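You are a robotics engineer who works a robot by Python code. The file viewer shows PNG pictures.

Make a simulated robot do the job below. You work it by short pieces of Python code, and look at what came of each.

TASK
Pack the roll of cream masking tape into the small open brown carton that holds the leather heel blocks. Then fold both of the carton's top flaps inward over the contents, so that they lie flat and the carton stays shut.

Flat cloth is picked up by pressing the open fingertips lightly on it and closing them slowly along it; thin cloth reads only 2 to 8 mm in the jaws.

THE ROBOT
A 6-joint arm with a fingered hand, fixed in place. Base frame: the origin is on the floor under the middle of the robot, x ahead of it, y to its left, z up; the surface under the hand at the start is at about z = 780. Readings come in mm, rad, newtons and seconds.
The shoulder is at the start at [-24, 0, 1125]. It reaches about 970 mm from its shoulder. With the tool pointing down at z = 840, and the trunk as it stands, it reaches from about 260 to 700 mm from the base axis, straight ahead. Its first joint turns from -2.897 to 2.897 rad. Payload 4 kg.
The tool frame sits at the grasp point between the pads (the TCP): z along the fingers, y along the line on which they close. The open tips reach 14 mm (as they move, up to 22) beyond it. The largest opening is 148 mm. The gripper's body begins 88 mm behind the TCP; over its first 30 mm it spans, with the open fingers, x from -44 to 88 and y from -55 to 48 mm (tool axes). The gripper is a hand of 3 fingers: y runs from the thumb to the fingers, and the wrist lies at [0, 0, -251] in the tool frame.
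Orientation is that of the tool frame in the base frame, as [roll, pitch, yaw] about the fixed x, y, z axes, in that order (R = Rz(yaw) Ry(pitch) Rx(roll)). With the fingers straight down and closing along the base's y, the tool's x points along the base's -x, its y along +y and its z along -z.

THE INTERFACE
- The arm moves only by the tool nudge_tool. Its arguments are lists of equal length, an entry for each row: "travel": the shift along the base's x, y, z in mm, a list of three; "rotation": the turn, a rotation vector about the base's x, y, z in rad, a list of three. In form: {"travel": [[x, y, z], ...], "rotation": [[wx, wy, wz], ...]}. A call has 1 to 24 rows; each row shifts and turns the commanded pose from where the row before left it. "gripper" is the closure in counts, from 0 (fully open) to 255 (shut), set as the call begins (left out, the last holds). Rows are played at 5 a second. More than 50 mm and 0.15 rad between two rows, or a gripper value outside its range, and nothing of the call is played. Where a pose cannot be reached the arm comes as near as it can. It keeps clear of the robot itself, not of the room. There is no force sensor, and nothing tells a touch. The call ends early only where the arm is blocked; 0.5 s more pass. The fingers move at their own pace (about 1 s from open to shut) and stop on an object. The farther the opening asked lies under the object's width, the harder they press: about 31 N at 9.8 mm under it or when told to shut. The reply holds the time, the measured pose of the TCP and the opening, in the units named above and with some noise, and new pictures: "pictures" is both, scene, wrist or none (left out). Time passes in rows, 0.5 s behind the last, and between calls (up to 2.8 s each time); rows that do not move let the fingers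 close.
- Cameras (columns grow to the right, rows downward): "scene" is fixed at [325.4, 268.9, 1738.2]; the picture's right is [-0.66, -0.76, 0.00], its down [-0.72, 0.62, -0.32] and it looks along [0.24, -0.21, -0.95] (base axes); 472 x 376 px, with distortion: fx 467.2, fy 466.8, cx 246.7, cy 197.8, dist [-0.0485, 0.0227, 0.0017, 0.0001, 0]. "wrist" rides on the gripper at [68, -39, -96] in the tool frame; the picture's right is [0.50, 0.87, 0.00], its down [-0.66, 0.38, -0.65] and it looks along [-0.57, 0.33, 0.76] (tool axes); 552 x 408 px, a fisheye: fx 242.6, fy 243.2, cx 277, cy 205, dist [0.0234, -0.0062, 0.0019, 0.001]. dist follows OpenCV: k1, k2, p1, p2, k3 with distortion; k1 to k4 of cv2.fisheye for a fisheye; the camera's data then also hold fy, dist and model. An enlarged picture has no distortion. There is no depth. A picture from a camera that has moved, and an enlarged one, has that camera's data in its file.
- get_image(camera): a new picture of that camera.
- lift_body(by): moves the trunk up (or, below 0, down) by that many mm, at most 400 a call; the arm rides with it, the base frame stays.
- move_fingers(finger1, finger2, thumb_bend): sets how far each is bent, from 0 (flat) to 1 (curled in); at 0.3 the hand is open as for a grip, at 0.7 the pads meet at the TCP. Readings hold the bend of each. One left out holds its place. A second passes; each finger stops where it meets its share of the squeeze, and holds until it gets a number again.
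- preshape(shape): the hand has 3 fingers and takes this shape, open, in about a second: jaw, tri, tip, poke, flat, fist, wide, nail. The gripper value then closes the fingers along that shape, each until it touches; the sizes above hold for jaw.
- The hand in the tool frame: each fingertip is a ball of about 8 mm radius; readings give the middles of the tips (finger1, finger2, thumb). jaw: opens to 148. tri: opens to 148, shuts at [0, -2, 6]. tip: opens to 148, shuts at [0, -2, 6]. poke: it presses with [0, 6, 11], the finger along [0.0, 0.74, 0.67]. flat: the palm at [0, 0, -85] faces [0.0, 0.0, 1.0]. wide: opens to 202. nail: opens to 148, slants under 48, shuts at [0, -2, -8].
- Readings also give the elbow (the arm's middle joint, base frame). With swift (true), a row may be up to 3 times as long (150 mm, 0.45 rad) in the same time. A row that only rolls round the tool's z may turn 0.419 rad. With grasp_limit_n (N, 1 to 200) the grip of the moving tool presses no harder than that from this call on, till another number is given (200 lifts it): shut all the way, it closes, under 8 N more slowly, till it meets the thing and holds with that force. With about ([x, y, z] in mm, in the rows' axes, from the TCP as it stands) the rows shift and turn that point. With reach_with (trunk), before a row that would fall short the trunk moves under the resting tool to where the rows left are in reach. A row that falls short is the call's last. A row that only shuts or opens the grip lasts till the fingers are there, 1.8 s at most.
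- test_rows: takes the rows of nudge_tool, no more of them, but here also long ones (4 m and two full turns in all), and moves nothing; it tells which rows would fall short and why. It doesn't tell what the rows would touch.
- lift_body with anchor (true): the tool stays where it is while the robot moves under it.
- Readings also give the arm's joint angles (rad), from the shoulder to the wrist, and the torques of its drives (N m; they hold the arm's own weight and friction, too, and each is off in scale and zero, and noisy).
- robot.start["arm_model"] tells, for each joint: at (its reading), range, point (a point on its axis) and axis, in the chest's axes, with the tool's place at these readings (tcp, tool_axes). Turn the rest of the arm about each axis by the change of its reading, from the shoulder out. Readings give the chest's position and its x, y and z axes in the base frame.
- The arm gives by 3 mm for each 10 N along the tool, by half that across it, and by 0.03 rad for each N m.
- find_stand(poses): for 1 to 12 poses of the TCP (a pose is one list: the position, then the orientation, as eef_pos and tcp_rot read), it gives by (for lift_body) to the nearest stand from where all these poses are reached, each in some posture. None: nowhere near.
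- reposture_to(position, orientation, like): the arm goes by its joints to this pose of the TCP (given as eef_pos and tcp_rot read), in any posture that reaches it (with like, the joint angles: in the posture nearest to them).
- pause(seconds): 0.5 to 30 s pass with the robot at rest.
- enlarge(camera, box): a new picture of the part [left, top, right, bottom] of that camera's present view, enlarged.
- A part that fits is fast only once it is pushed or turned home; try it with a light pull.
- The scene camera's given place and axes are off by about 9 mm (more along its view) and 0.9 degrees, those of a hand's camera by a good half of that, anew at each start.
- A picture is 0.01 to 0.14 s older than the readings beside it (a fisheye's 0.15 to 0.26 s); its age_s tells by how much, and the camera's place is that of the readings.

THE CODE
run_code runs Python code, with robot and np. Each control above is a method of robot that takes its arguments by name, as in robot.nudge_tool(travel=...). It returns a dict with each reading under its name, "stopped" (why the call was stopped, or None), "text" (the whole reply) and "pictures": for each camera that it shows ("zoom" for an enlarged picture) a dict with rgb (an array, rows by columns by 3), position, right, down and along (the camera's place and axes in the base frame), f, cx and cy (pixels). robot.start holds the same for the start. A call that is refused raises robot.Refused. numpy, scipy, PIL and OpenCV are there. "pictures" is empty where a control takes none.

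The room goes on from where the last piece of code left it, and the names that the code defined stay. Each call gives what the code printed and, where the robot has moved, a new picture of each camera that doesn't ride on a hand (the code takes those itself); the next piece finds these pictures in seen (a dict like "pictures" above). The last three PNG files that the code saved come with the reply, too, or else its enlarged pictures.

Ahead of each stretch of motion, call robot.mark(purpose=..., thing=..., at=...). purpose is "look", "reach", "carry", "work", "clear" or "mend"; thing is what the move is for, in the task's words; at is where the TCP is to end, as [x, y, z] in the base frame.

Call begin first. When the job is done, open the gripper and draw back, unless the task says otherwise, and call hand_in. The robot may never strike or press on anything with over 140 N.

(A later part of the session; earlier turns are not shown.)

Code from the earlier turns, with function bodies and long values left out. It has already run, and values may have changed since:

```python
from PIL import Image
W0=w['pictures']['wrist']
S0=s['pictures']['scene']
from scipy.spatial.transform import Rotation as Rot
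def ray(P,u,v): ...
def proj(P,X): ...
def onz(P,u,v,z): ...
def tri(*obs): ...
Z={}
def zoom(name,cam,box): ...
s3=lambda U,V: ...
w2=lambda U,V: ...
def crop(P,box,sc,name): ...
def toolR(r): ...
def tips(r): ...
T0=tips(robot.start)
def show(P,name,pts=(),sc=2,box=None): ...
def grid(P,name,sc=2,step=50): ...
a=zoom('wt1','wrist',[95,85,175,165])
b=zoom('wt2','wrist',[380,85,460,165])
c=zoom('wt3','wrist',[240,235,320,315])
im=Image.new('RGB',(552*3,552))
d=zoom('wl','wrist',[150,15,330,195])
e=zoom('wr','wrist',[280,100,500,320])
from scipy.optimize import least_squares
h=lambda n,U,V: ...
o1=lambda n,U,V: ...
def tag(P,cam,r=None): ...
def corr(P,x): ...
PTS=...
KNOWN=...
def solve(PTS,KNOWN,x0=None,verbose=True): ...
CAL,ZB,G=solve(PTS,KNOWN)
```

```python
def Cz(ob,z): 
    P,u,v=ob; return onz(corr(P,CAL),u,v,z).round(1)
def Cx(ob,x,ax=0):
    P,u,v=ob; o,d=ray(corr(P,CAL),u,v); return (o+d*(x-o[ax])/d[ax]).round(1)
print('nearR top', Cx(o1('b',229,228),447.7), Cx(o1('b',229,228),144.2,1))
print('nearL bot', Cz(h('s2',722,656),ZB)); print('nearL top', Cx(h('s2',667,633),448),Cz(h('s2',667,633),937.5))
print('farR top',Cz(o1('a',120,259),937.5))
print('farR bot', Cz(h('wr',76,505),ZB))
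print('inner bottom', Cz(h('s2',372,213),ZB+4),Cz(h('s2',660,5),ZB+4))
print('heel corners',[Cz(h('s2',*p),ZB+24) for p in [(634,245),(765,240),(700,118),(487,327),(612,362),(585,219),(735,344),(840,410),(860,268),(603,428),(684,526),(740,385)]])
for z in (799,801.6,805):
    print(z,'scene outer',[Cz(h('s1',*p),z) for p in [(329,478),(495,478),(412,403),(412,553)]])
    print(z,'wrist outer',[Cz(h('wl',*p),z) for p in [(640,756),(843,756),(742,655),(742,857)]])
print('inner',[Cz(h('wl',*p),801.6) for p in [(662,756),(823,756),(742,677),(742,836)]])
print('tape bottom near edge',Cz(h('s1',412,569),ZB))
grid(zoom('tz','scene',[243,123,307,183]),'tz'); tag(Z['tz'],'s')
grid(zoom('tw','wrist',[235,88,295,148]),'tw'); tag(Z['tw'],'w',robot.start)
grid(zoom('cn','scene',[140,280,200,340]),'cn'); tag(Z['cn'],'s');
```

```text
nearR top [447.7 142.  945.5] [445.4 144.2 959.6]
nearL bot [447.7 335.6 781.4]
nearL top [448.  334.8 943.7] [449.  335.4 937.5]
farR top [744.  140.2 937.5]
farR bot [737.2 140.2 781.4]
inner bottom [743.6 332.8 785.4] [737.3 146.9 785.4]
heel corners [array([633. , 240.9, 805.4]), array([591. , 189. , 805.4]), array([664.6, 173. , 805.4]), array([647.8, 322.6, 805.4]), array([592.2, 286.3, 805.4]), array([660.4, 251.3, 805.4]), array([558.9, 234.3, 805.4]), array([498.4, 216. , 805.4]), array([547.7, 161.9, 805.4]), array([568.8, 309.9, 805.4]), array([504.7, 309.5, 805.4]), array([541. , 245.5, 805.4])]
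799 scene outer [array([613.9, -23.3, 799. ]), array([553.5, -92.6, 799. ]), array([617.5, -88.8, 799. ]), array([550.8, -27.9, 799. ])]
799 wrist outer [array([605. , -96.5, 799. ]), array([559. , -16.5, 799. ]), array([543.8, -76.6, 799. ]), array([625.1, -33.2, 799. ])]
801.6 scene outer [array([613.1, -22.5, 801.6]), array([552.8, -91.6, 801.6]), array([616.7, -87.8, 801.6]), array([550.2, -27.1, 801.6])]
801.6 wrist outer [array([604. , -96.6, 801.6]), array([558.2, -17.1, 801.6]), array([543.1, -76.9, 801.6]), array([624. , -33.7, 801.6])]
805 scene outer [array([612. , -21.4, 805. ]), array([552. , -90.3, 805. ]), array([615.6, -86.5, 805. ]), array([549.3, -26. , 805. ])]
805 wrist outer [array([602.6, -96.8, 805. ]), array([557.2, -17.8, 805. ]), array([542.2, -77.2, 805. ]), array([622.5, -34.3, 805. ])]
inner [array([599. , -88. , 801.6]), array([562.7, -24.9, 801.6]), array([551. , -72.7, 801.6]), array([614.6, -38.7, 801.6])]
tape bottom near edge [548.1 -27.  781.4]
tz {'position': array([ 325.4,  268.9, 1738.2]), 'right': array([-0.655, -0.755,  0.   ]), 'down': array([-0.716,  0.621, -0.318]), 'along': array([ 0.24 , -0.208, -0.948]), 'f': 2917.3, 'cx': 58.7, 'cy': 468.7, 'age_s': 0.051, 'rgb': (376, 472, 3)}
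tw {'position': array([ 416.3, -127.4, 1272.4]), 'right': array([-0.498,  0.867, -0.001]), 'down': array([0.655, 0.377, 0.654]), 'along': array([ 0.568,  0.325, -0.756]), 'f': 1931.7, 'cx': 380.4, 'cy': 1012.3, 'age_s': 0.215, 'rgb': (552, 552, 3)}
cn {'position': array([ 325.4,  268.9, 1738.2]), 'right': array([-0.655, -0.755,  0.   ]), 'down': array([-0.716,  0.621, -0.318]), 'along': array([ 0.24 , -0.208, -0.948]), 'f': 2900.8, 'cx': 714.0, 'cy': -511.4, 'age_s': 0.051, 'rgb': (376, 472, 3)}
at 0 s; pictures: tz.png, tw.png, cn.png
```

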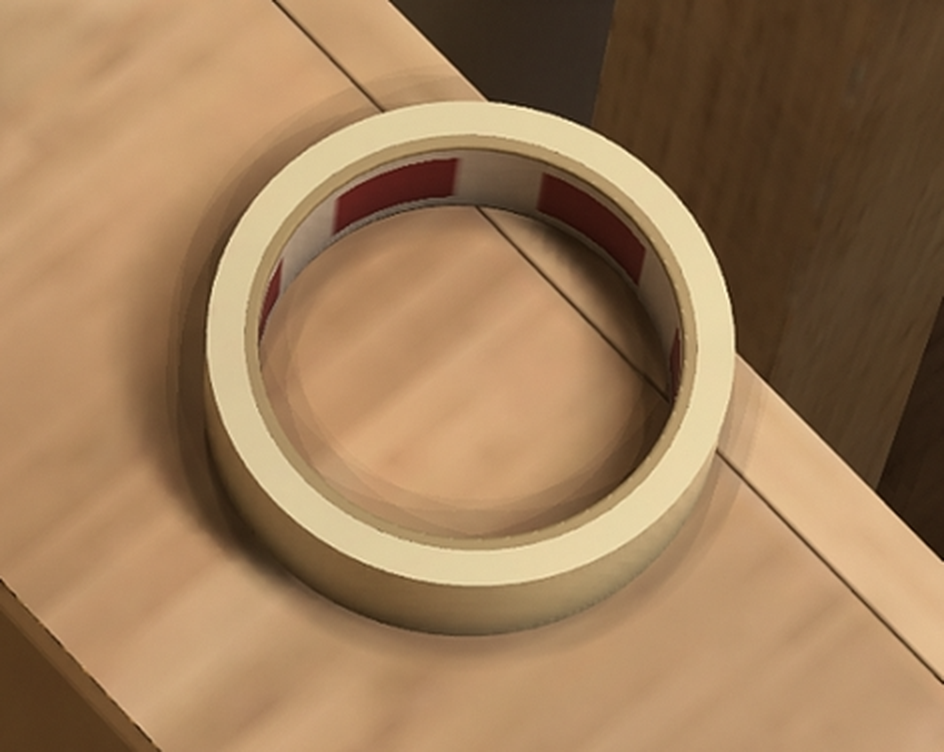

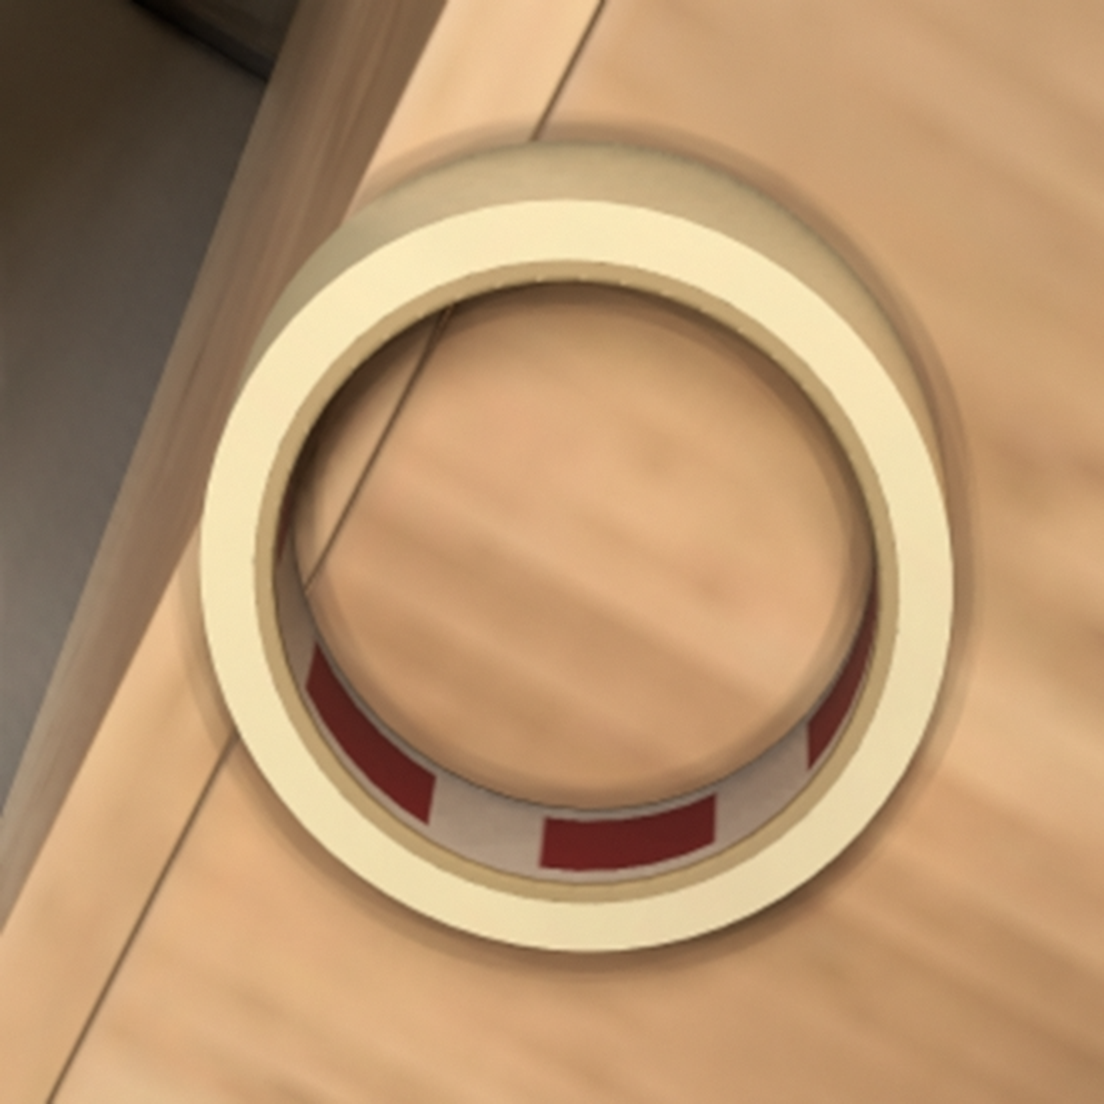

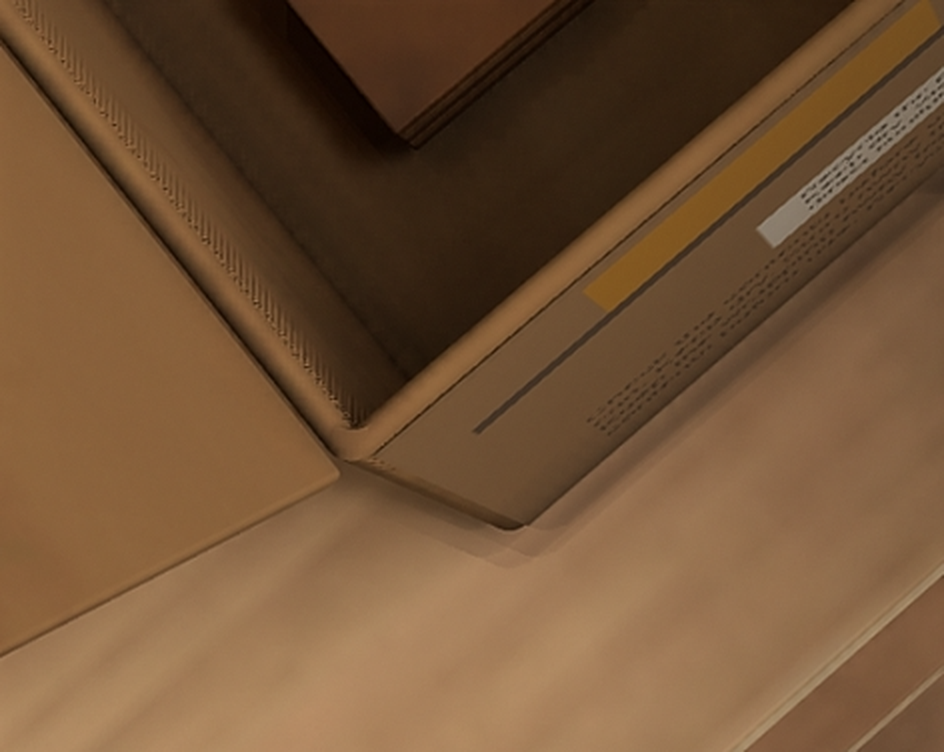

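```python
print('wall foot',Cz(h('wl',545,515),0),Cz(h('wl',665,585),0), 'skirting top',[Cz(h('wl',522,541),z) for z in (60,80,100)])
print('table corner',G['tableCorner'])
cur=np.array(robot.start['eef_pos'])
def test(wps,start):
    d=np.diff(np.vstack([start]+list(wps)),axis=0)
    r=robot.test_rows(travel=d.tolist(),rotation=[[0,0,0]]*len(d)); print(r['text'])
test([[582,-56,900],[582,-56,805],[582,-56,1080],[585,245,1080],[585,245,825],[585,245,1080],[585,20,1060],[585,20,990],[585,200,960],[585,300,1080],[570,480,1060],[570,480,990],[585,260,955]],cur)
```

```text
wall foot [ 738.5 -243.5    0. ] [ 735.7 -104.5    0. ] skirting top [array([ 757. , -249.9,   60. ]), array([ 751.4, -247.8,   80. ]), array([ 745.8, -245.7,  100. ])]
table corner [ 733.448 -198.683  877.984]
would fall short: row 11, 12, 13 (row 11: the arm is stretched; short by 135.0 mm and 0.0 rad; another posture of the arm reaches the last pose; with reach_with the robot looks for a place from which the rows are in reach)
fingertips at the last pose, as now bent (base frame): [[514.0, 300.0, 949.0], [656.0, 300.0, 949.0], [585.0, 177.0, 949.0]]
at 0 s; pictures: scene
```

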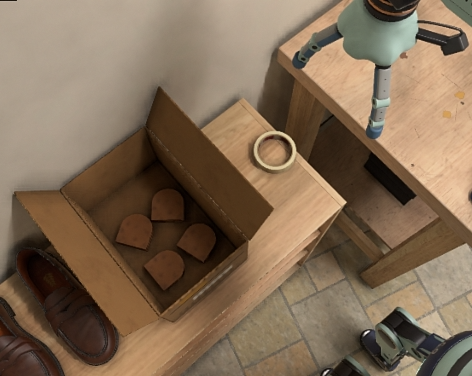

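```python
from scipy.interpolate import PchipInterpolator, CubicSpline
RD=Rot.from_matrix(np.diag([-1.,1,-1]))
CMD={'p':np.array(robot.start['eef_pos'],float),'R':RD}
LAST=robot.start
def plan(wps,Rs=None,vmax=42,acc=14,n=None,spline=True):
    """rows along a smooth curve through wps (from the commanded pose), eased at both ends"""
    P=np.vstack([CMD['p']]+[np.array(w,float) for w in wps])
    seg=np.linalg.norm(np.diff(P,axis=0),axis=1); s=np.r_[0,np.cumsum(np.maximum(seg,1e-3))]
    f=PchipInterpolator(s,P,axis=0) if (spline and len(P)>2) else (lambda q: np.array([np.interp(q,s,P[:,i]) for i in range(3)]).T)
    q=np.linspace(0,s[-1],600); D=f(q); L=np.r_[0,np.cumsum(np.linalg.norm(np.diff(D,axis=0),axis=1))]
    if n is None:
        n=1
        while sum(min(vmax,acc*(i+1),acc*(n-i)) for i in range(n))<L[-1]: n+=1
    w=np.array([min(vmax,acc*(i+1),acc*(n-i)) for i in range(n)],float); l=np.cumsum(w)/w.sum()*L[-1]
    qq=np.interp(l,L,q); pts=f(qq)
    if Rs is None: RR=[CMD['R']]*n
    else:
        from scipy.spatial.transform import Slerp
        sl=Slerp(s,Rot.concatenate([CMD['R']]+list(Rs))); RR=[sl(min(x,s[-1])) for x in qq]
    return list(pts),RR
def rows(pts,RR):
    tr=np.diff(np.vstack([CMD['p']]+list(pts)),axis=0); Rp=[CMD['R']]+list(RR)
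    ro=[(Rp[i+1]*Rp[i].inv()).as_rotvec().tolist() for i in range(len(RR))]
    return tr.tolist(),ro
def play(pts,RR,**kw):
    global LAST
    tr,ro=rows(pts,RR); r=robot.nudge_tool(travel=tr,rotation=ro,**kw); LAST=r
    CMD['p']=np.array(pts[-1],float); CMD['R']=RR[-1]
    print(r['text'])
    err=np.array(r['eef_pos'])-CMD['p']; print('rows',len(tr),'pos err',err.round(1),'rot err',(Rot.from_matrix(toolR(r))*CMD['R'].inv()).as_rotvec().round(3))
    return r
def snap(cam,name,box=None,sc=2):
    if box is None: P=robot.get_image(camera=cam)['pictures'][cam]
    else: P=robot.enlarge(camera=cam,box=box)['pictures']['zoom']
    tag(P,cam[0],LAST); Z[name]=P; grid(P,name,sc); return P
robot.mark(purpose='reach',thing='roll of cream masking tape',at=[582,-56,806])
r=play(*plan([[560,-63,1040],[582,-56,890]]))
snap('wrist','w1'); snap('scene','sc1');
```

```text
time: 2.5
eef_pos: [581.2, -55.7, 889.6]
tcp_rot: [-3.141, -0.002, 3.141]
finger_gap: 147.9
shape: jaw
bend: [0.3, 0.3, 0.3]
fingertips: [[71.1, 41.2, 6.7], [-70.7, 41.2, 5.1], [0.0, -81.5, 6.3]]
joint angles: [0.093, 0.764, 0.0, 1.358, 0.016, 0.887, -1.672]
joint torques: [-1.27, -23.35, 0.6, -6.05, 0.02, -0.3, 0.08]
elbow: [291.9, -26.7, 1328.8]
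joints allow a turn about the tool's z of: [4.538, -1.222]
trunk travel left (down, up): [-275.0, 42.0]
chest position: [-54.2, -0.2, 1128.5]
chest axes: [[0.9912, 0.0, -0.1321], [0.0, 1.0, 0.0], [0.1321, 0.0, 0.9912]]
rows 10 pos err [-0.8  0.3 -0.4] rot err [-0.001  0.002 -0.001]
at 2 s; pictures: scene, w1.png, sc1.png
```

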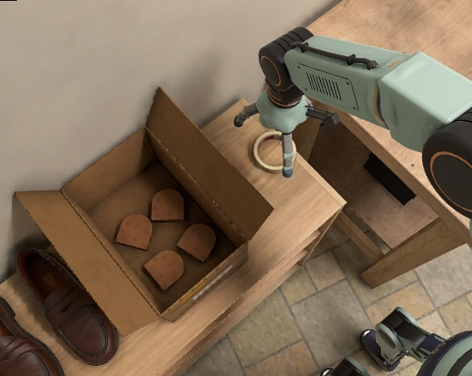

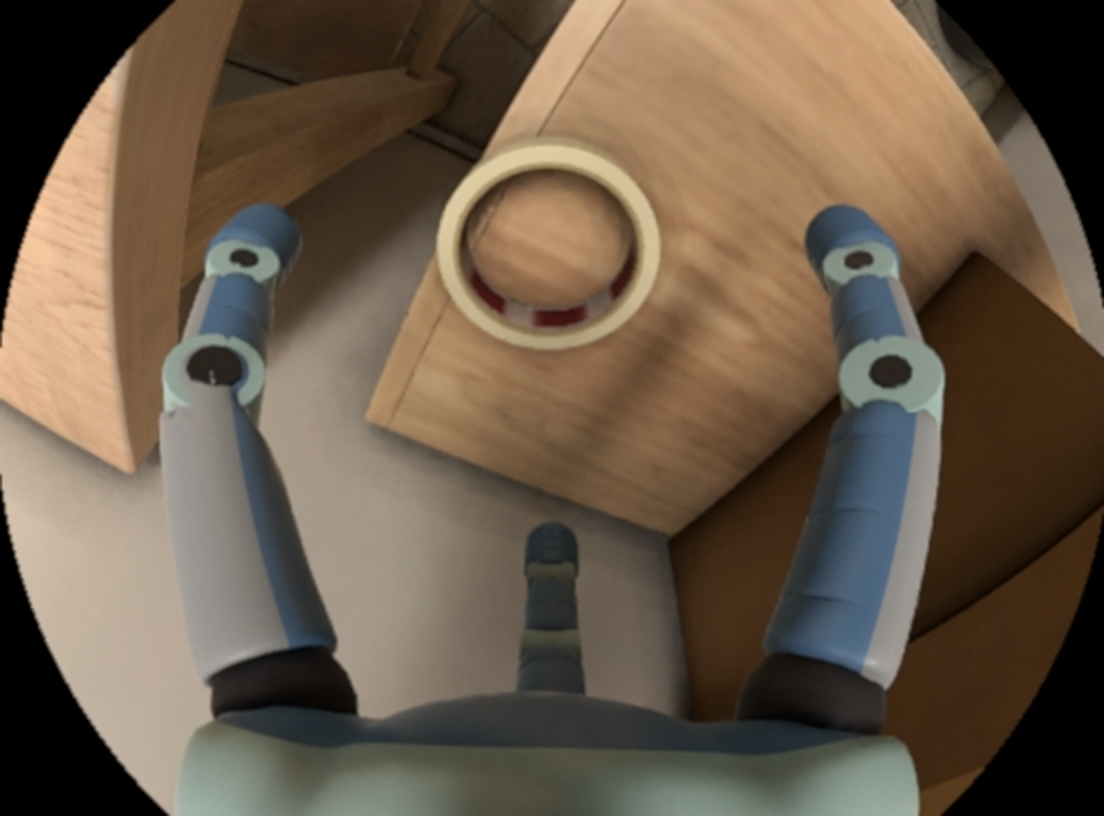

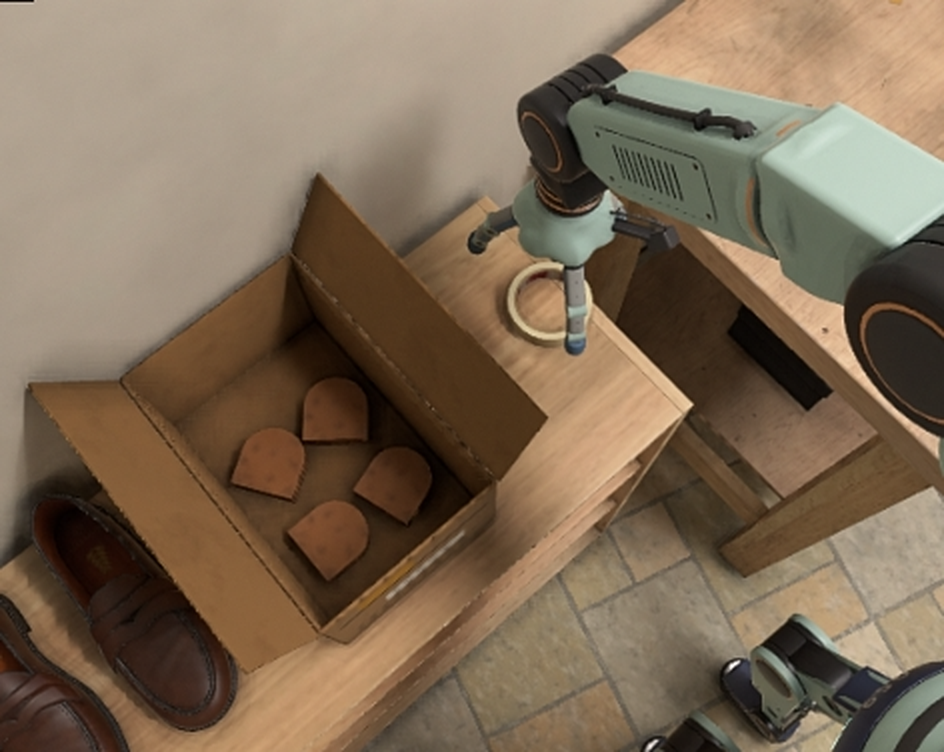

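```python
R1=LAST; T1=tips(R1)
snap('wrist','w1a',[170,50,350,230]); snap('wrist','w1b',[320,100,520,300]); snap('scene','sc1t',[225,105,305,185]);
```

```text
at 2 s; pictures: w1a.png, w1b.png, sc1t.png
```

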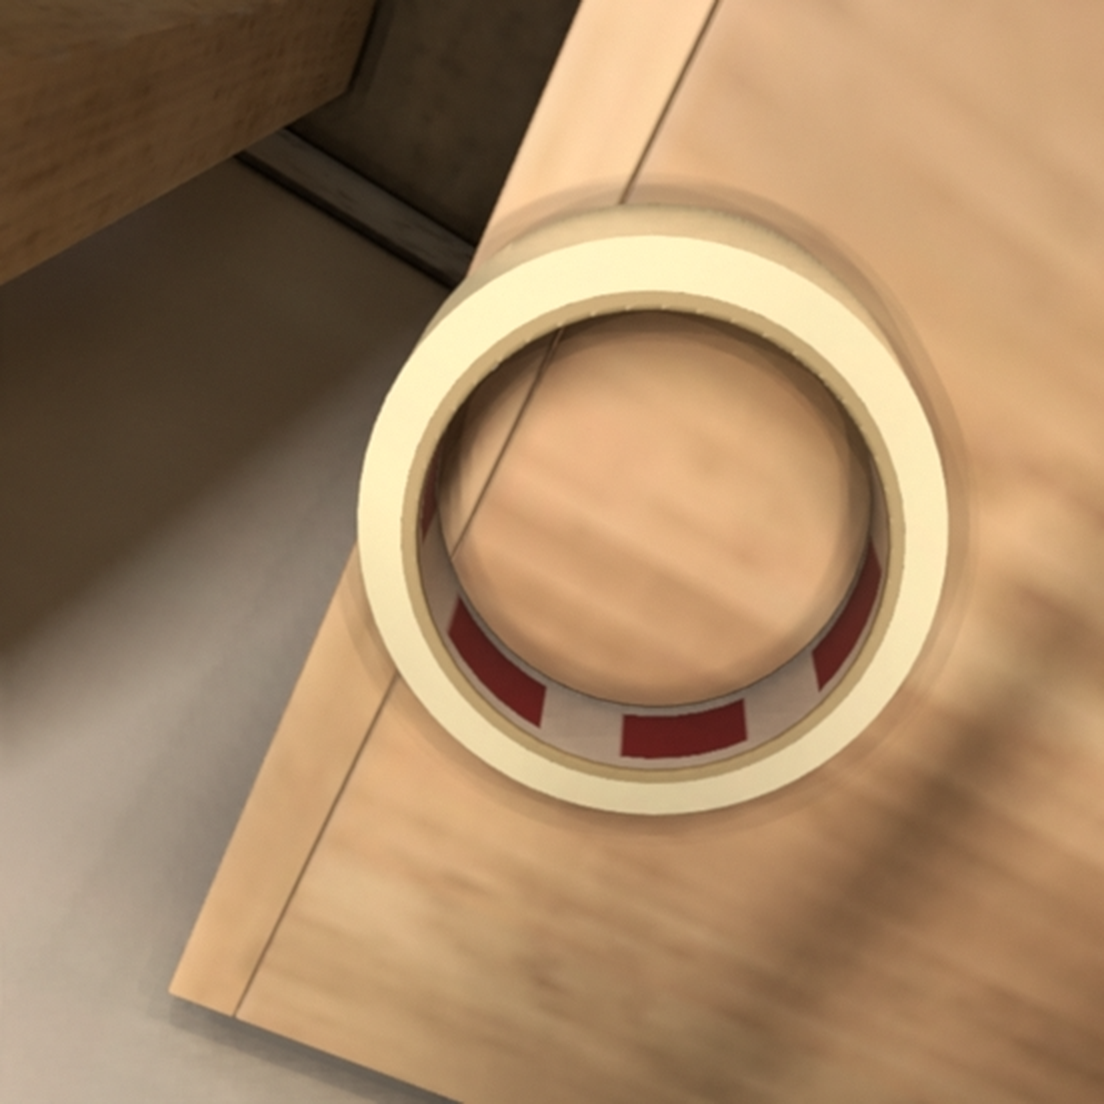

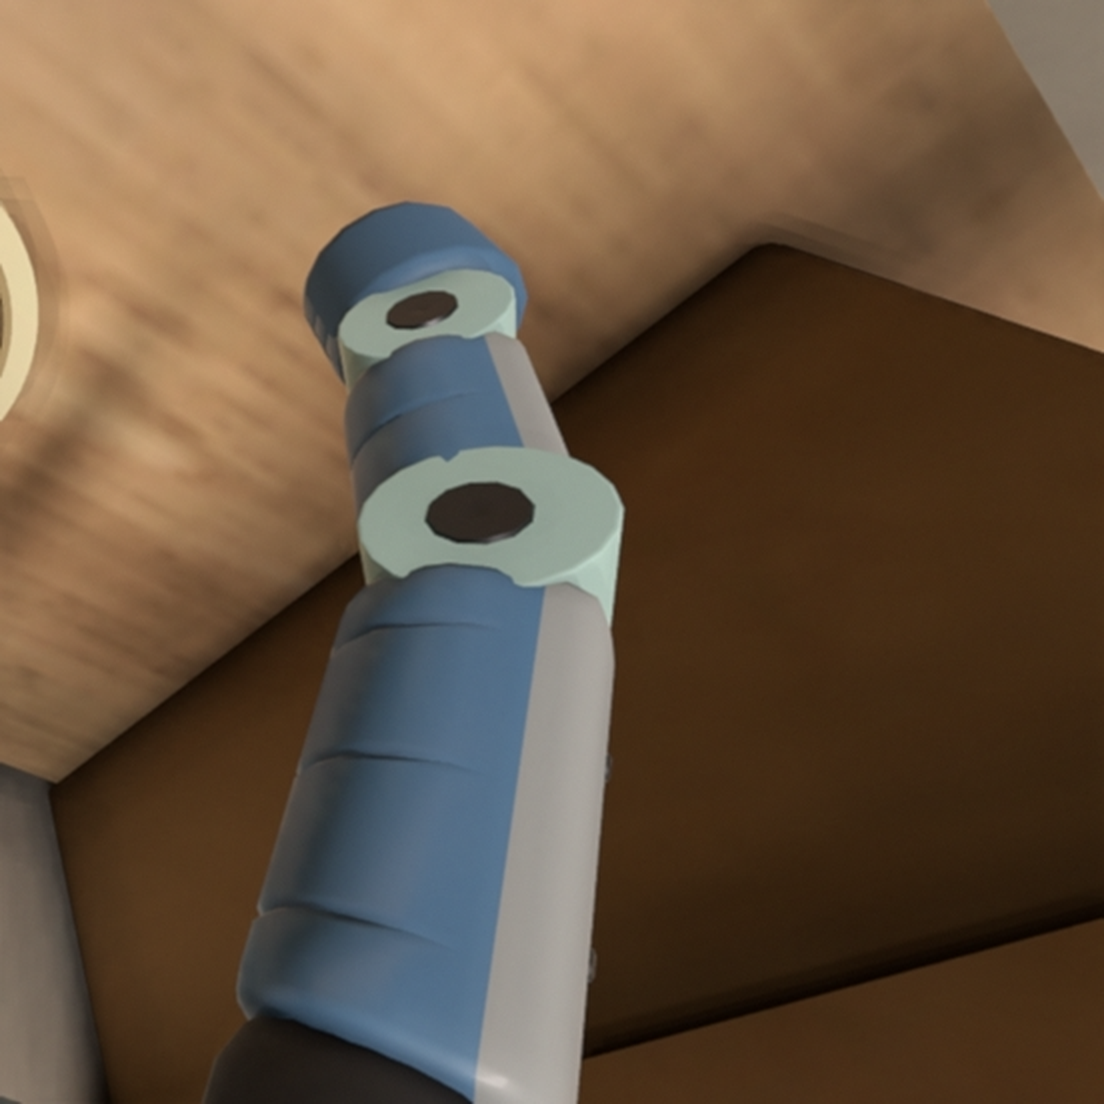

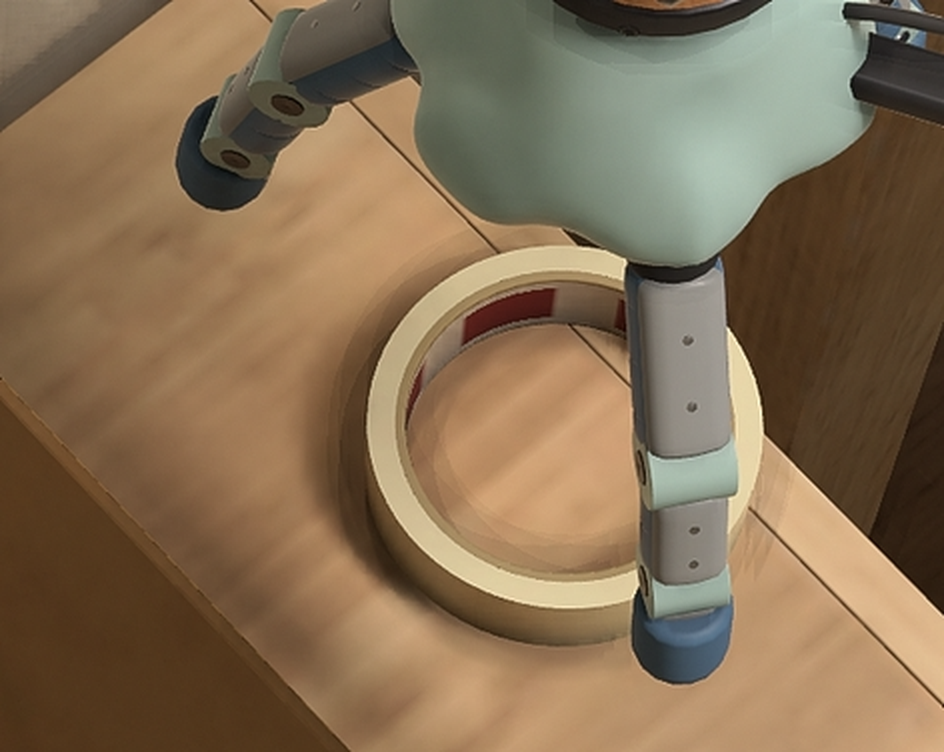

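```python
PTS['benchFar'][0].append(h('w1a',169,992)); PTS['benchFar2'][0].append(h('w1a',234,1016))
PTS['boxNearRbot'][0].append(h('w1b',768,241))
PTS['tableCorner'][0].append(h('w1',133,473))
PTS.pop('tapeTop',None)
PTS['red1']=([h('tz',459,159),h('tw',540,866),h('w1a',621,755),h('sc1t',555,290)],None)
PTS['red1b']=([h('tz',453,196),h('tw',545,818),h('w1a',624,716)],None)
PTS['red2']=([h('tz',543,173),h('tw',429,823),h('w1a',541,727)],None)
PTS['red3']=([h('tz',337,199),h('tw',715,840),h('w1a',746,740)],None)
KNOWN+=[(T1[1],h('sc1t',219,172),1.5),(T1[0],h('sc1t',681,646),1.5)]
CAL,ZB,G=solve(PTS,KNOWN)
def circ(obs,z):
    Q=np.array([Cz(o,z)[:2] for o in obs]); A=np.c_[2*Q,np.ones(len(Q))]; c=np.linalg.lstsq(A,(Q**2).sum(1),rcond=None)[0]
    return c[:2].round(1),round(np.sqrt(c[2]+c[:2]@c[:2]),1)
for z in (800,803,806,809):
    print(z,circ([h('w1a',*p) for p in [(357,525),(948,525),(653,236),(653,814)]],z),circ([h('tw',*p) for p in [(200,575),(953,575),(577,199),(577,951)]],z),circ([h('tz',*p) for p in [(206,343),(735,343),(470,101),(470,585)]],z))
```

```text
cost 85.1372218436111 x [  0.183   2.563  -6.22   -0.007   0.02   -0.01   -1.797   3.536  -2.529
   0.007   0.004   0.003 780.023] sd [2.429 2.788 2.908 0.003 0.002 0.004 0.943 1.01  1.215 0.002 0.002 0.004
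 1.622]
benchFar [ 733.7 -101.6  780. ] sd [1.8 1.2 1.6] [0.9, 1.4, 1.2]
benchFar2 [733.7 -86.3 780. ] sd [1.8 1.2 1.6] [0.9, 1.6, 1.4]
benchNear [ 396.7 -100.6  780. ] sd [1.4 1.6 1.6] [0.3, 0.3]
benchNear2 [396.8 -85.3 780. ] sd [1.3 1.6 1.6] [0.1, 0.1]
tableCorner [ 732.3 -201.8  878. ] sd [2.1 1.5 1.9] [0.5, 1.1, 0.8]
stain [ 546.1 -406.8  863.5] sd [ 7.2 16.6 23.4] [0.3, 0.3]
f1 [281.3 -79.4  -0.2] sd [2.8 3.5 2. ] [0.3, 0.3]
f2 [311.4  32.4   0. ] sd [2.7 3.4 2. ] [0.1, 0.1]
f4 [ 357.1 -229.7   -0.2] sd [3.  3.4 2. ] [2.1, 2.1]
flapRfar [ 746.6   88.1 1014.9] sd [2.3 1.6 2.3] [0.2, 0.2]
flapRnear [ 447.7   90.6 1018.4] sd [1.2 1.4 2.1] [0.2, 0.2]
boxFarL [744.1 333.5 931.2] sd [2.7 2.4 2.8] [0.1, 0.1]
flapLfar [ 747.4  385.5 1013.4] sd [2.8 2.6 2.5] [0.2, 0.2]
flapLnear [ 450.   386.6 1016.6] sd [2.1 2.5 2.3] [0.1, 0.1]
boxNearRbot [447.6 141.7 780. ] sd [1.3 1.6 1.6] [1.8, 0.2, 1.8]
red1 [590.  -58.9 854.3] sd [1.6 1.  2.8] [1.4, 2.6, 3.5, 1.3]
red1b [590.1 -58.3 841.7] sd [1.9 1.2 3.6] [1.1, 2.0, 2.2]
red2 [588.7 -70.  856. ] sd [2.1 1.  3.6] [6.2, 5.5, 1.3]
red3 [586.8 -40.2 837. ] sd [3.  2.2 6.4] [12.7, 7.1, 6.5]
800 (array([584.8, -57.5]), np.float64(46.5)) (array([582. , -58.8]), np.float64(46.1)) (array([581.8, -59.6]), np.float64(45.9))
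803 (array([583.7, -58. ]), np.float64(45.8)) (array([581. , -59.2]), np.float64(45.8)) (array([581. , -58.6]), np.float64(45.8))
806 (array([582.6, -58.6]), np.float64(45.1)) (array([579.9, -59.7]), np.float64(45.5)) (array([580.2, -57.5]), np.float64(45.6))
809 (array([581.5, -59.2]), np.float64(44.3)) (array([578.9, -60.1]), np.float64(45.2)) (array([579.4, -56.4]), np.float64(45.5))
at 2 s; pictures: none, as the robot has not moved
```

```python
for k in ('red1','red1b','red2','red3'): PTS.pop(k)
CAL,ZB,G=solve(PTS,KNOWN)
for z in (800,803,806,809):
    print(z,circ([h('w1a',*p) for p in [(357,525),(948,525),(653,236),(653,814)]],z),circ([h('tw',*p) for p in [(200,575),(953,575),(577,199),(577,951)]],z),circ([h('tz',*p) for p in [(206,343),(735,343),(470,101),(470,585)]],z))
print('bottom outer', Cz(h('tz',470,635),ZB), Cz(h('w1a',653,203),ZB),'inner bottom',Cz(h('w1a',653,705),ZB))
```

```text
cost 10.231813412460639 x [ -3.395  -1.832  -8.499  -0.002   0.013  -0.009  -0.488   3.688  -1.134
   0.003  -0.004   0.002 780.023] sd [2.466 2.841 2.918 0.003 0.003 0.004 0.958 0.978 1.172 0.002 0.002 0.004
 1.572]
benchFar [ 735.8 -100.2  780. ] sd [1.8 1.2 1.6] [0.1, 0.2, 0.2]
benchFar2 [735.8 -84.8 780. ] sd [1.8 1.2 1.6] [0.1, 0.3, 0.1]
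benchNear [399.4 -98.7 780. ] sd [1.4 1.6 1.6] [0.2, 0.2]
benchNear2 [399.6 -83.5 780. ] sd [1.4 1.6 1.6] [0.2, 0.2]
tableCorner [ 734.4 -201.4  877.1] sd [2.1 1.5 1.8] [0.0, 0.3, 0.4]
stain [ 546.7 -401.3  867.3] sd [ 7.3 16.4 23.1] [0.1, 0.1]
f1 [290.3 -74.7  -0.1] sd [3.  3.5 2. ] [0.3, 0.3]
f2 [320.3  36.9   0.1] sd [3.  3.4 2. ] [0.6, 0.6]
f4 [ 366.  -224.5   -0.1] sd [3.2 3.4 2. ] [1.5, 1.5]
flapRfar [ 745.4   88.2 1018.7] sd [2.3 1.6 2.3] [0.0, 0.0]
flapRnear [ 448.2   90.3 1020. ] sd [1.2 1.4 2.1] [0.1, 0.1]
boxFarL [743.4 332.5 936.4] sd [2.6 2.4 2.8] [0.3, 0.3]
flapLfar [ 746.1  383.9 1018.4] sd [2.8 2.6 2.5] [0.5, 0.5]
flapLnear [ 450.4  384.8 1019.1] sd [2.  2.5 2.4] [0.3, 0.3]
boxNearRbot [448.9 142.3 780. ] sd [1.3 1.6 1.6] [1.2, 1.1, 0.7]
800 (array([584.8, -56.6]), np.float64(46.4)) (array([584.7, -56.6]), np.float64(46.2)) (array([584.3, -59.2]), np.float64(45.8))
803 (array([583.7, -57.2]), np.float64(45.7)) (array([583.5, -57. ]), np.float64(45.9)) (array([583.4, -58.2]), np.float64(45.6))
806 (array([582.6, -57.8]), np.float64(45.0)) (array([582.5, -57.5]), np.float64(45.6)) (array([582.6, -57. ]), np.float64(45.5))
809 (array([581.4, -58.4]), np.float64(44.2)) (array([581.5, -57.9]), np.float64(45.3)) (array([581.8, -56. ]), np.float64(45.3))
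bottom outer [548.7 -28.3 780. ] [544.  -79.9 780. ] inner bottom [615.5 -39.6 780. ]
at 2 s; pictures: none, as the robot has not moved
```

```python
robot.mark(purpose='reach',thing='roll of cream masking tape',at=[583.5,-57.7,806])
r=play(*plan([[583.5,-57.7,806]],vmax=30,acc=10),gripper=35,pictures='none')
r=robot.nudge_tool(travel=[[0,0,0]],rotation=[[0,0,0]],gripper=255,grasp_limit_n=14); LAST=r; print(r['text'])
print(tips(r))
snap('wrist','w2'); snap('scene','sc2',[215,95,335,195]);
```

```text
time: 4.0
eef_pos: [582.4, -59.4, 805.3]
tcp_rot: [-3.141, -0.002, 3.141]
finger_gap: 120.3
shape: jaw
bend: [0.36, 0.35, 0.38]
fingertips: [[62.0, 36.6, 6.3], [-62.5, 35.8, 6.2], [0.3, -71.5, 5.9]]
joint angles: [0.096, 0.918, 0.0, 1.328, 0.019, 0.763, -1.679]
joint torques: [-0.88, -24.58, 0.63, -5.32, 0.03, -0.27, 0.08]
elbow: [318.5, -32.6, 1277.5]
joints allow a turn about the tool's z of: [4.712, -1.222]
trunk travel left (down, up): [-275.0, 42.0]
chest position: [-54.1, -0.2, 1128.5]
chest axes: [[0.9912, 0.0, -0.1322], [0.0, 1.0, 0.0], [0.1322, 0.0, 0.9912]]
rows 5 pos err [-1.1 -1.7 -0.7] rot err [-0.001  0.002 -0.001]
time: 6.8
eef_pos: [582.4, -59.4, 805.5]
tcp_rot: [-3.141, 0.0, 3.141]
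finger_gap: 86.9
shape: jaw
bend: [0.48, 0.48, 0.45]
fingertips: [[43.6, 23.0, 4.8], [-43.4, 22.0, 6.3], [-0.2, -53.8, 6.4]]
joint angles: [0.096, 0.916, 0.0, 1.33, 0.017, 0.761, -1.679]
joint torques: [-0.75, -24.84, 0.52, -5.21, 0.03, -0.21, 0.01]
elbow: [318.5, -32.6, 1277.5]
joints allow a turn about the tool's z of: [4.712, -1.222]
trunk travel left (down, up): [-275.0, 42.0]
chest position: [-54.1, -0.2, 1128.5]
chest axes: [[0.9912, 0.0, -0.1322], [0.0, 1.0, 0.0], [0.1322, 0.0, 0.9912]]
[[ 538.814  -36.377  800.686]
 [ 625.813  -37.429  799.187]
 [ 582.568 -113.204  799.132]]
at 7 s; pictures: scene, w2.png, sc2.png
```

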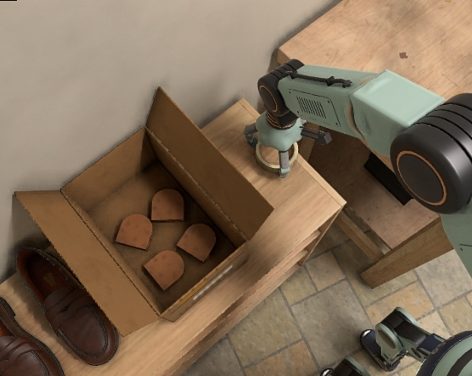

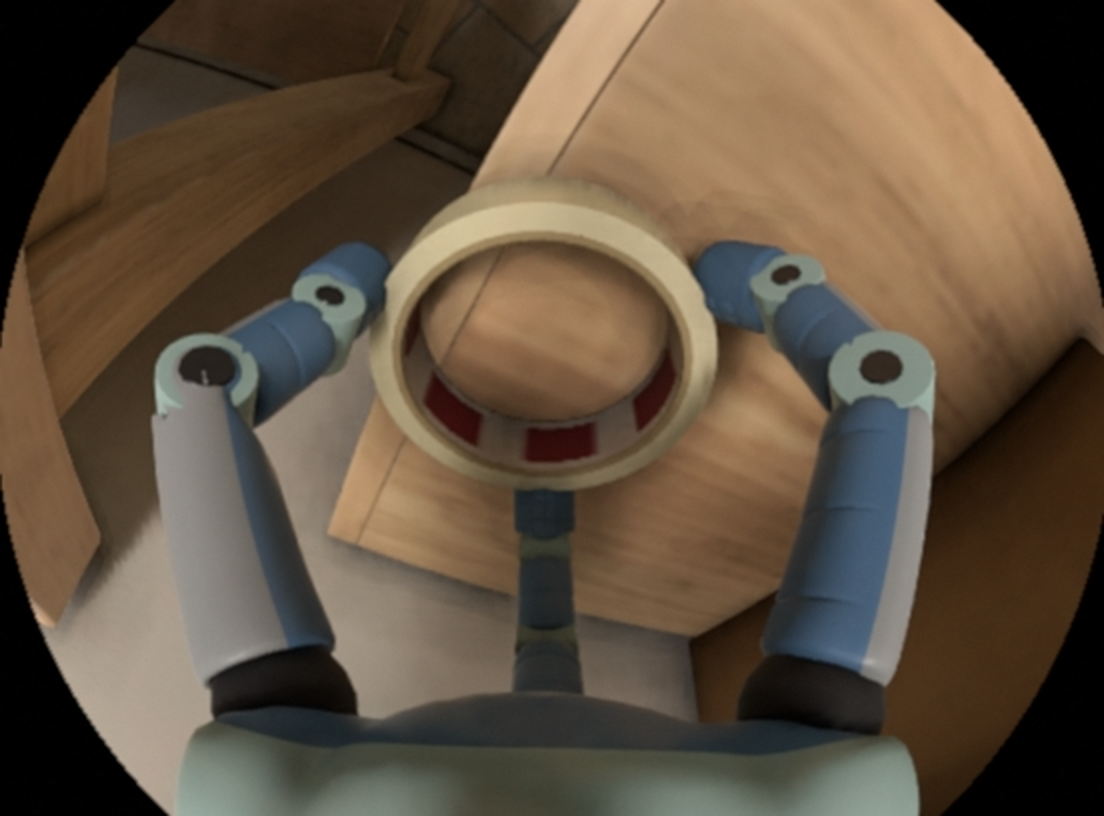

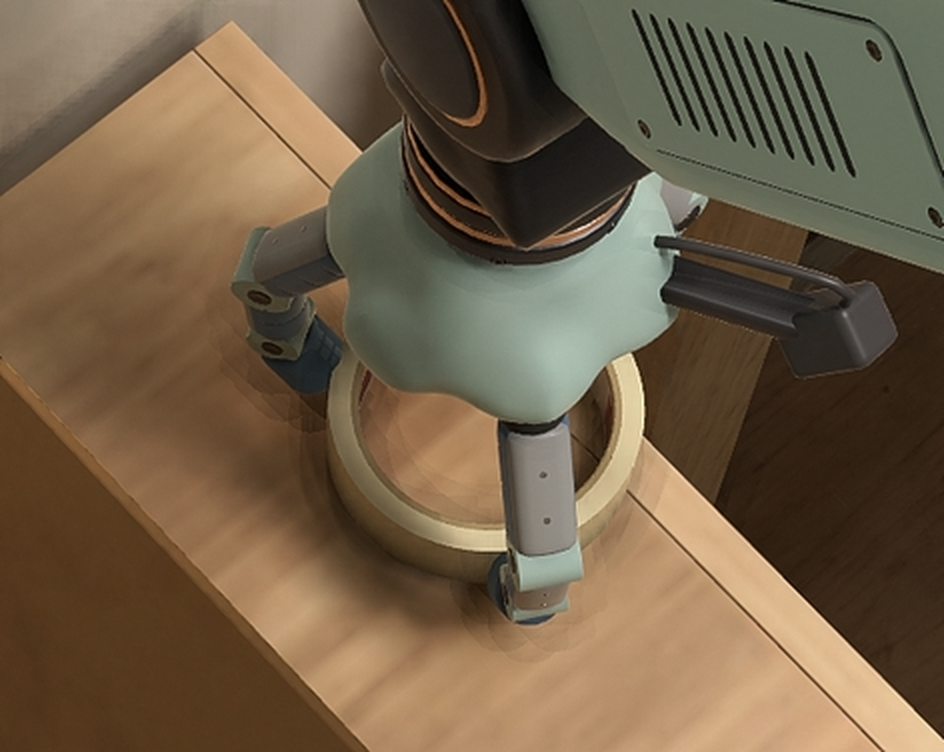

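```python
R2=LAST
P=snap('wrist','w2a',[160,70,390,290])
P=snap('scene','sc2b',[110,180,225,295])
```

```text
at 7 s; pictures: w2a.png, sc2b.png
```

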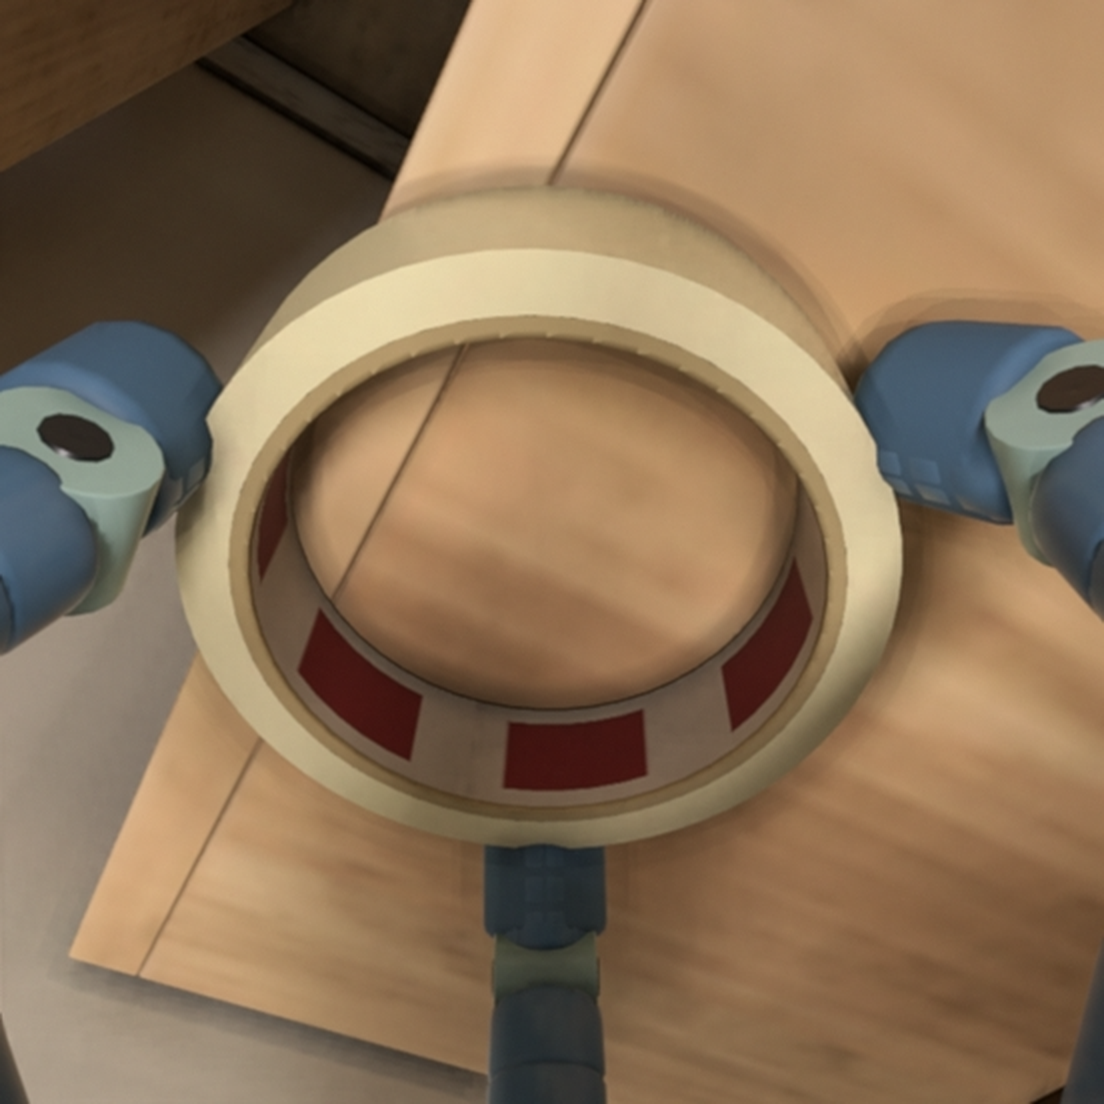

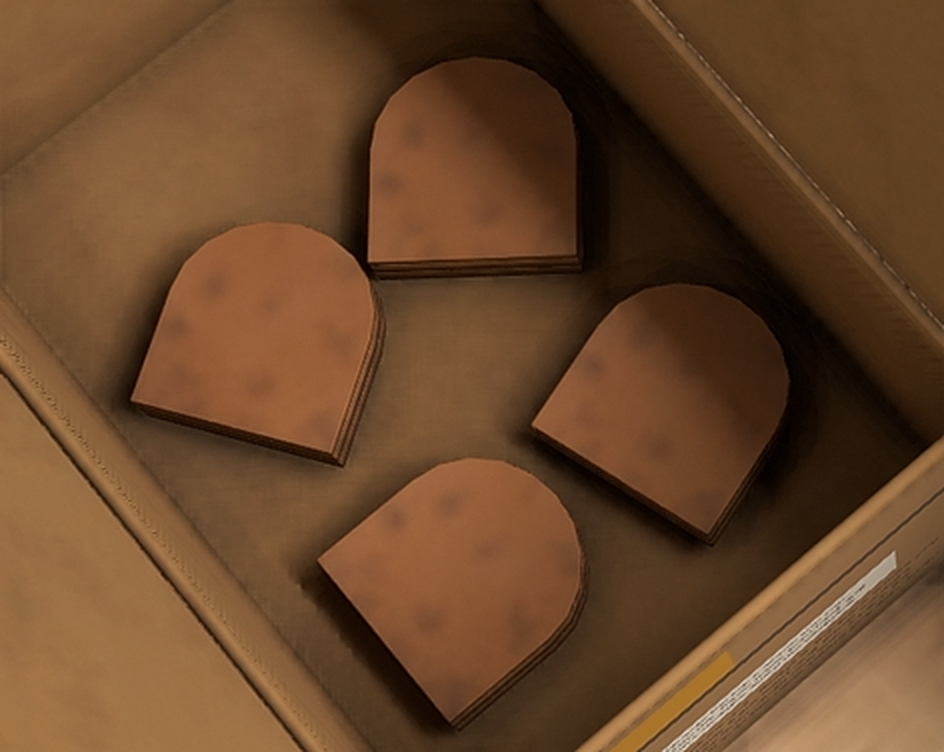

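```python
pts,RR=plan([[583.5,-57,880],[583.5,-35,1000],[584,20,1068],[585,100,1088],[586,185,1068],[588,243,1015],[588,250,975]],vmax=42,acc=12)
print(np.round(pts))
tr,ro=rows(pts,RR); t=robot.test_rows(travel=tr,rotation=ro); print(t['text'])
if 'would fall short' not in t['text']:
    robot.mark(purpose='carry',thing='roll of cream masking tape',at=[588,250,832])
    r=play(pts,RR); R3=r
    snap('wrist','w3'); snap('scene','sc3',[40,60,300,330]);
```

```text
[[ 584.  -58.  817.]
 [ 584.  -58.  840.]
 [ 584.  -57.  875.]
 [ 584.  -54.  915.]
 [ 584.  -48.  954.]
 [ 584.  -37.  993.]
 [ 584.  -20. 1029.]
 [ 584.    6. 1059.]
 [ 584.   42. 1077.]
 [ 585.   80. 1086.]
 [ 585.  120. 1087.]
 [ 586.  159. 1077.]
 [ 586.  196. 1062.]
 [ 587.  228. 1038.]
 [ 588.  245. 1009.]
 [ 588.  249.  986.]
 [ 588.  250.  975.]]
every row is in reach
fingertips at the last pose, as now bent (base frame): [[544.0, 272.0, 969.0], [631.0, 271.0, 969.0], [588.0, 195.0, 969.0]]
time: 10.7
eef_pos: [586.5, 248.3, 973.6]
tcp_rot: [-3.141, -0.002, 3.14]
finger_gap: 87.0
shape: jaw
bend: [0.47, 0.48, 0.46]
fingertips: [[43.8, 23.0, 5.9], [-43.0, 22.6, 6.4], [-0.2, -53.8, 6.4]]
joint angles: [-0.398, 0.815, 0.0, 1.009, -0.056, 1.196, -1.154]
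joint torques: [-1.87, -25.5, 0.38, -6.89, 0.14, -0.26, -0.03]
elbow: [278.4, 114.1, 1315.2]
joints allow a turn about the tool's z of: [4.014, -1.745]
trunk travel left (down, up): [-275.0, 42.0]
chest position: [-54.0, -0.2, 1128.5]
chest axes: [[0.9912, 0.0, -0.1322], [0.0, 1.0, 0.0], [0.1322, 0.0, 0.9912]]
rows 17 pos err [-1.5 -1.7 -1.4] rot err [-0.001  0.002 -0.002]
at 11 s; pictures: scene, w3.png, sc3.png
```

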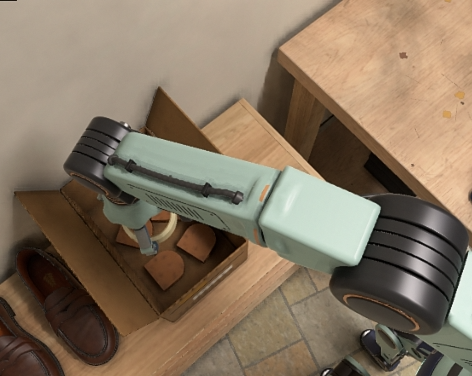

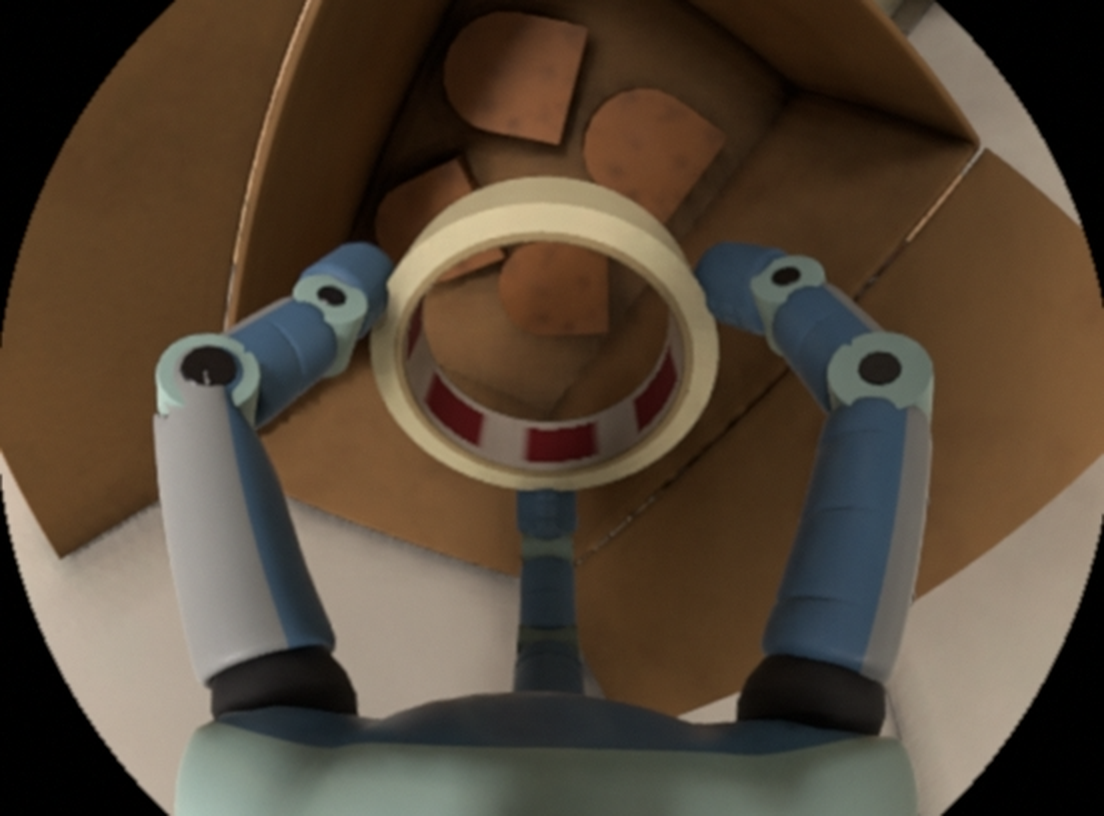

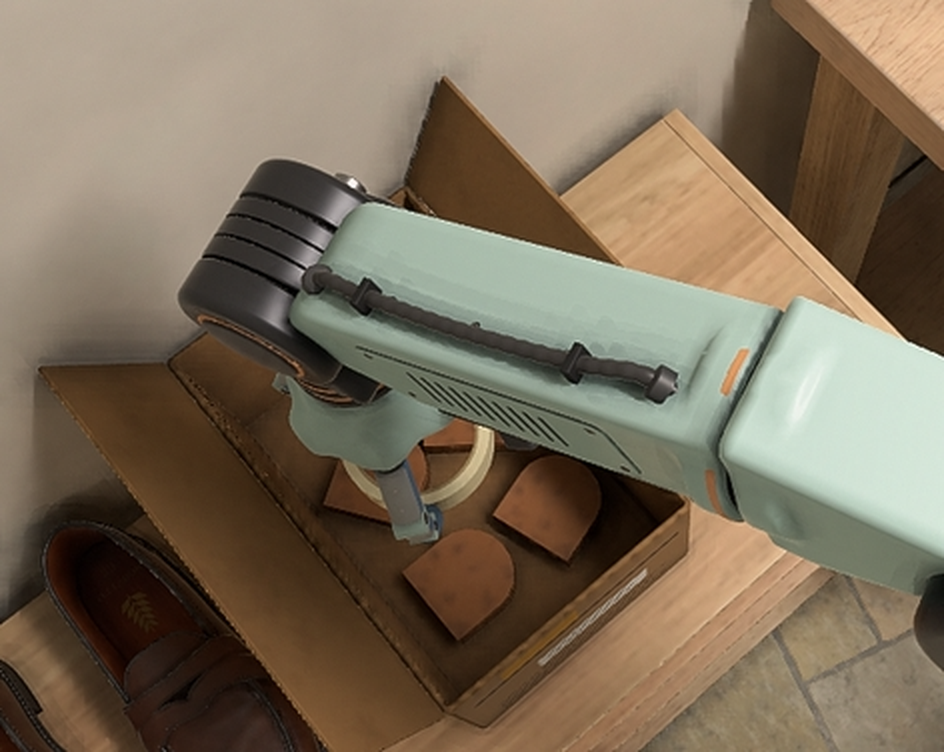

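```python
snap('wrist','w3a',[180,0,380,180]); snap('wrist','w3b',[380,10,530,160]); snap('wrist','w3c',[10,160,310,340]);
```

```text
at 11 s; pictures: w3a.png, w3b.png, w3c.png
```

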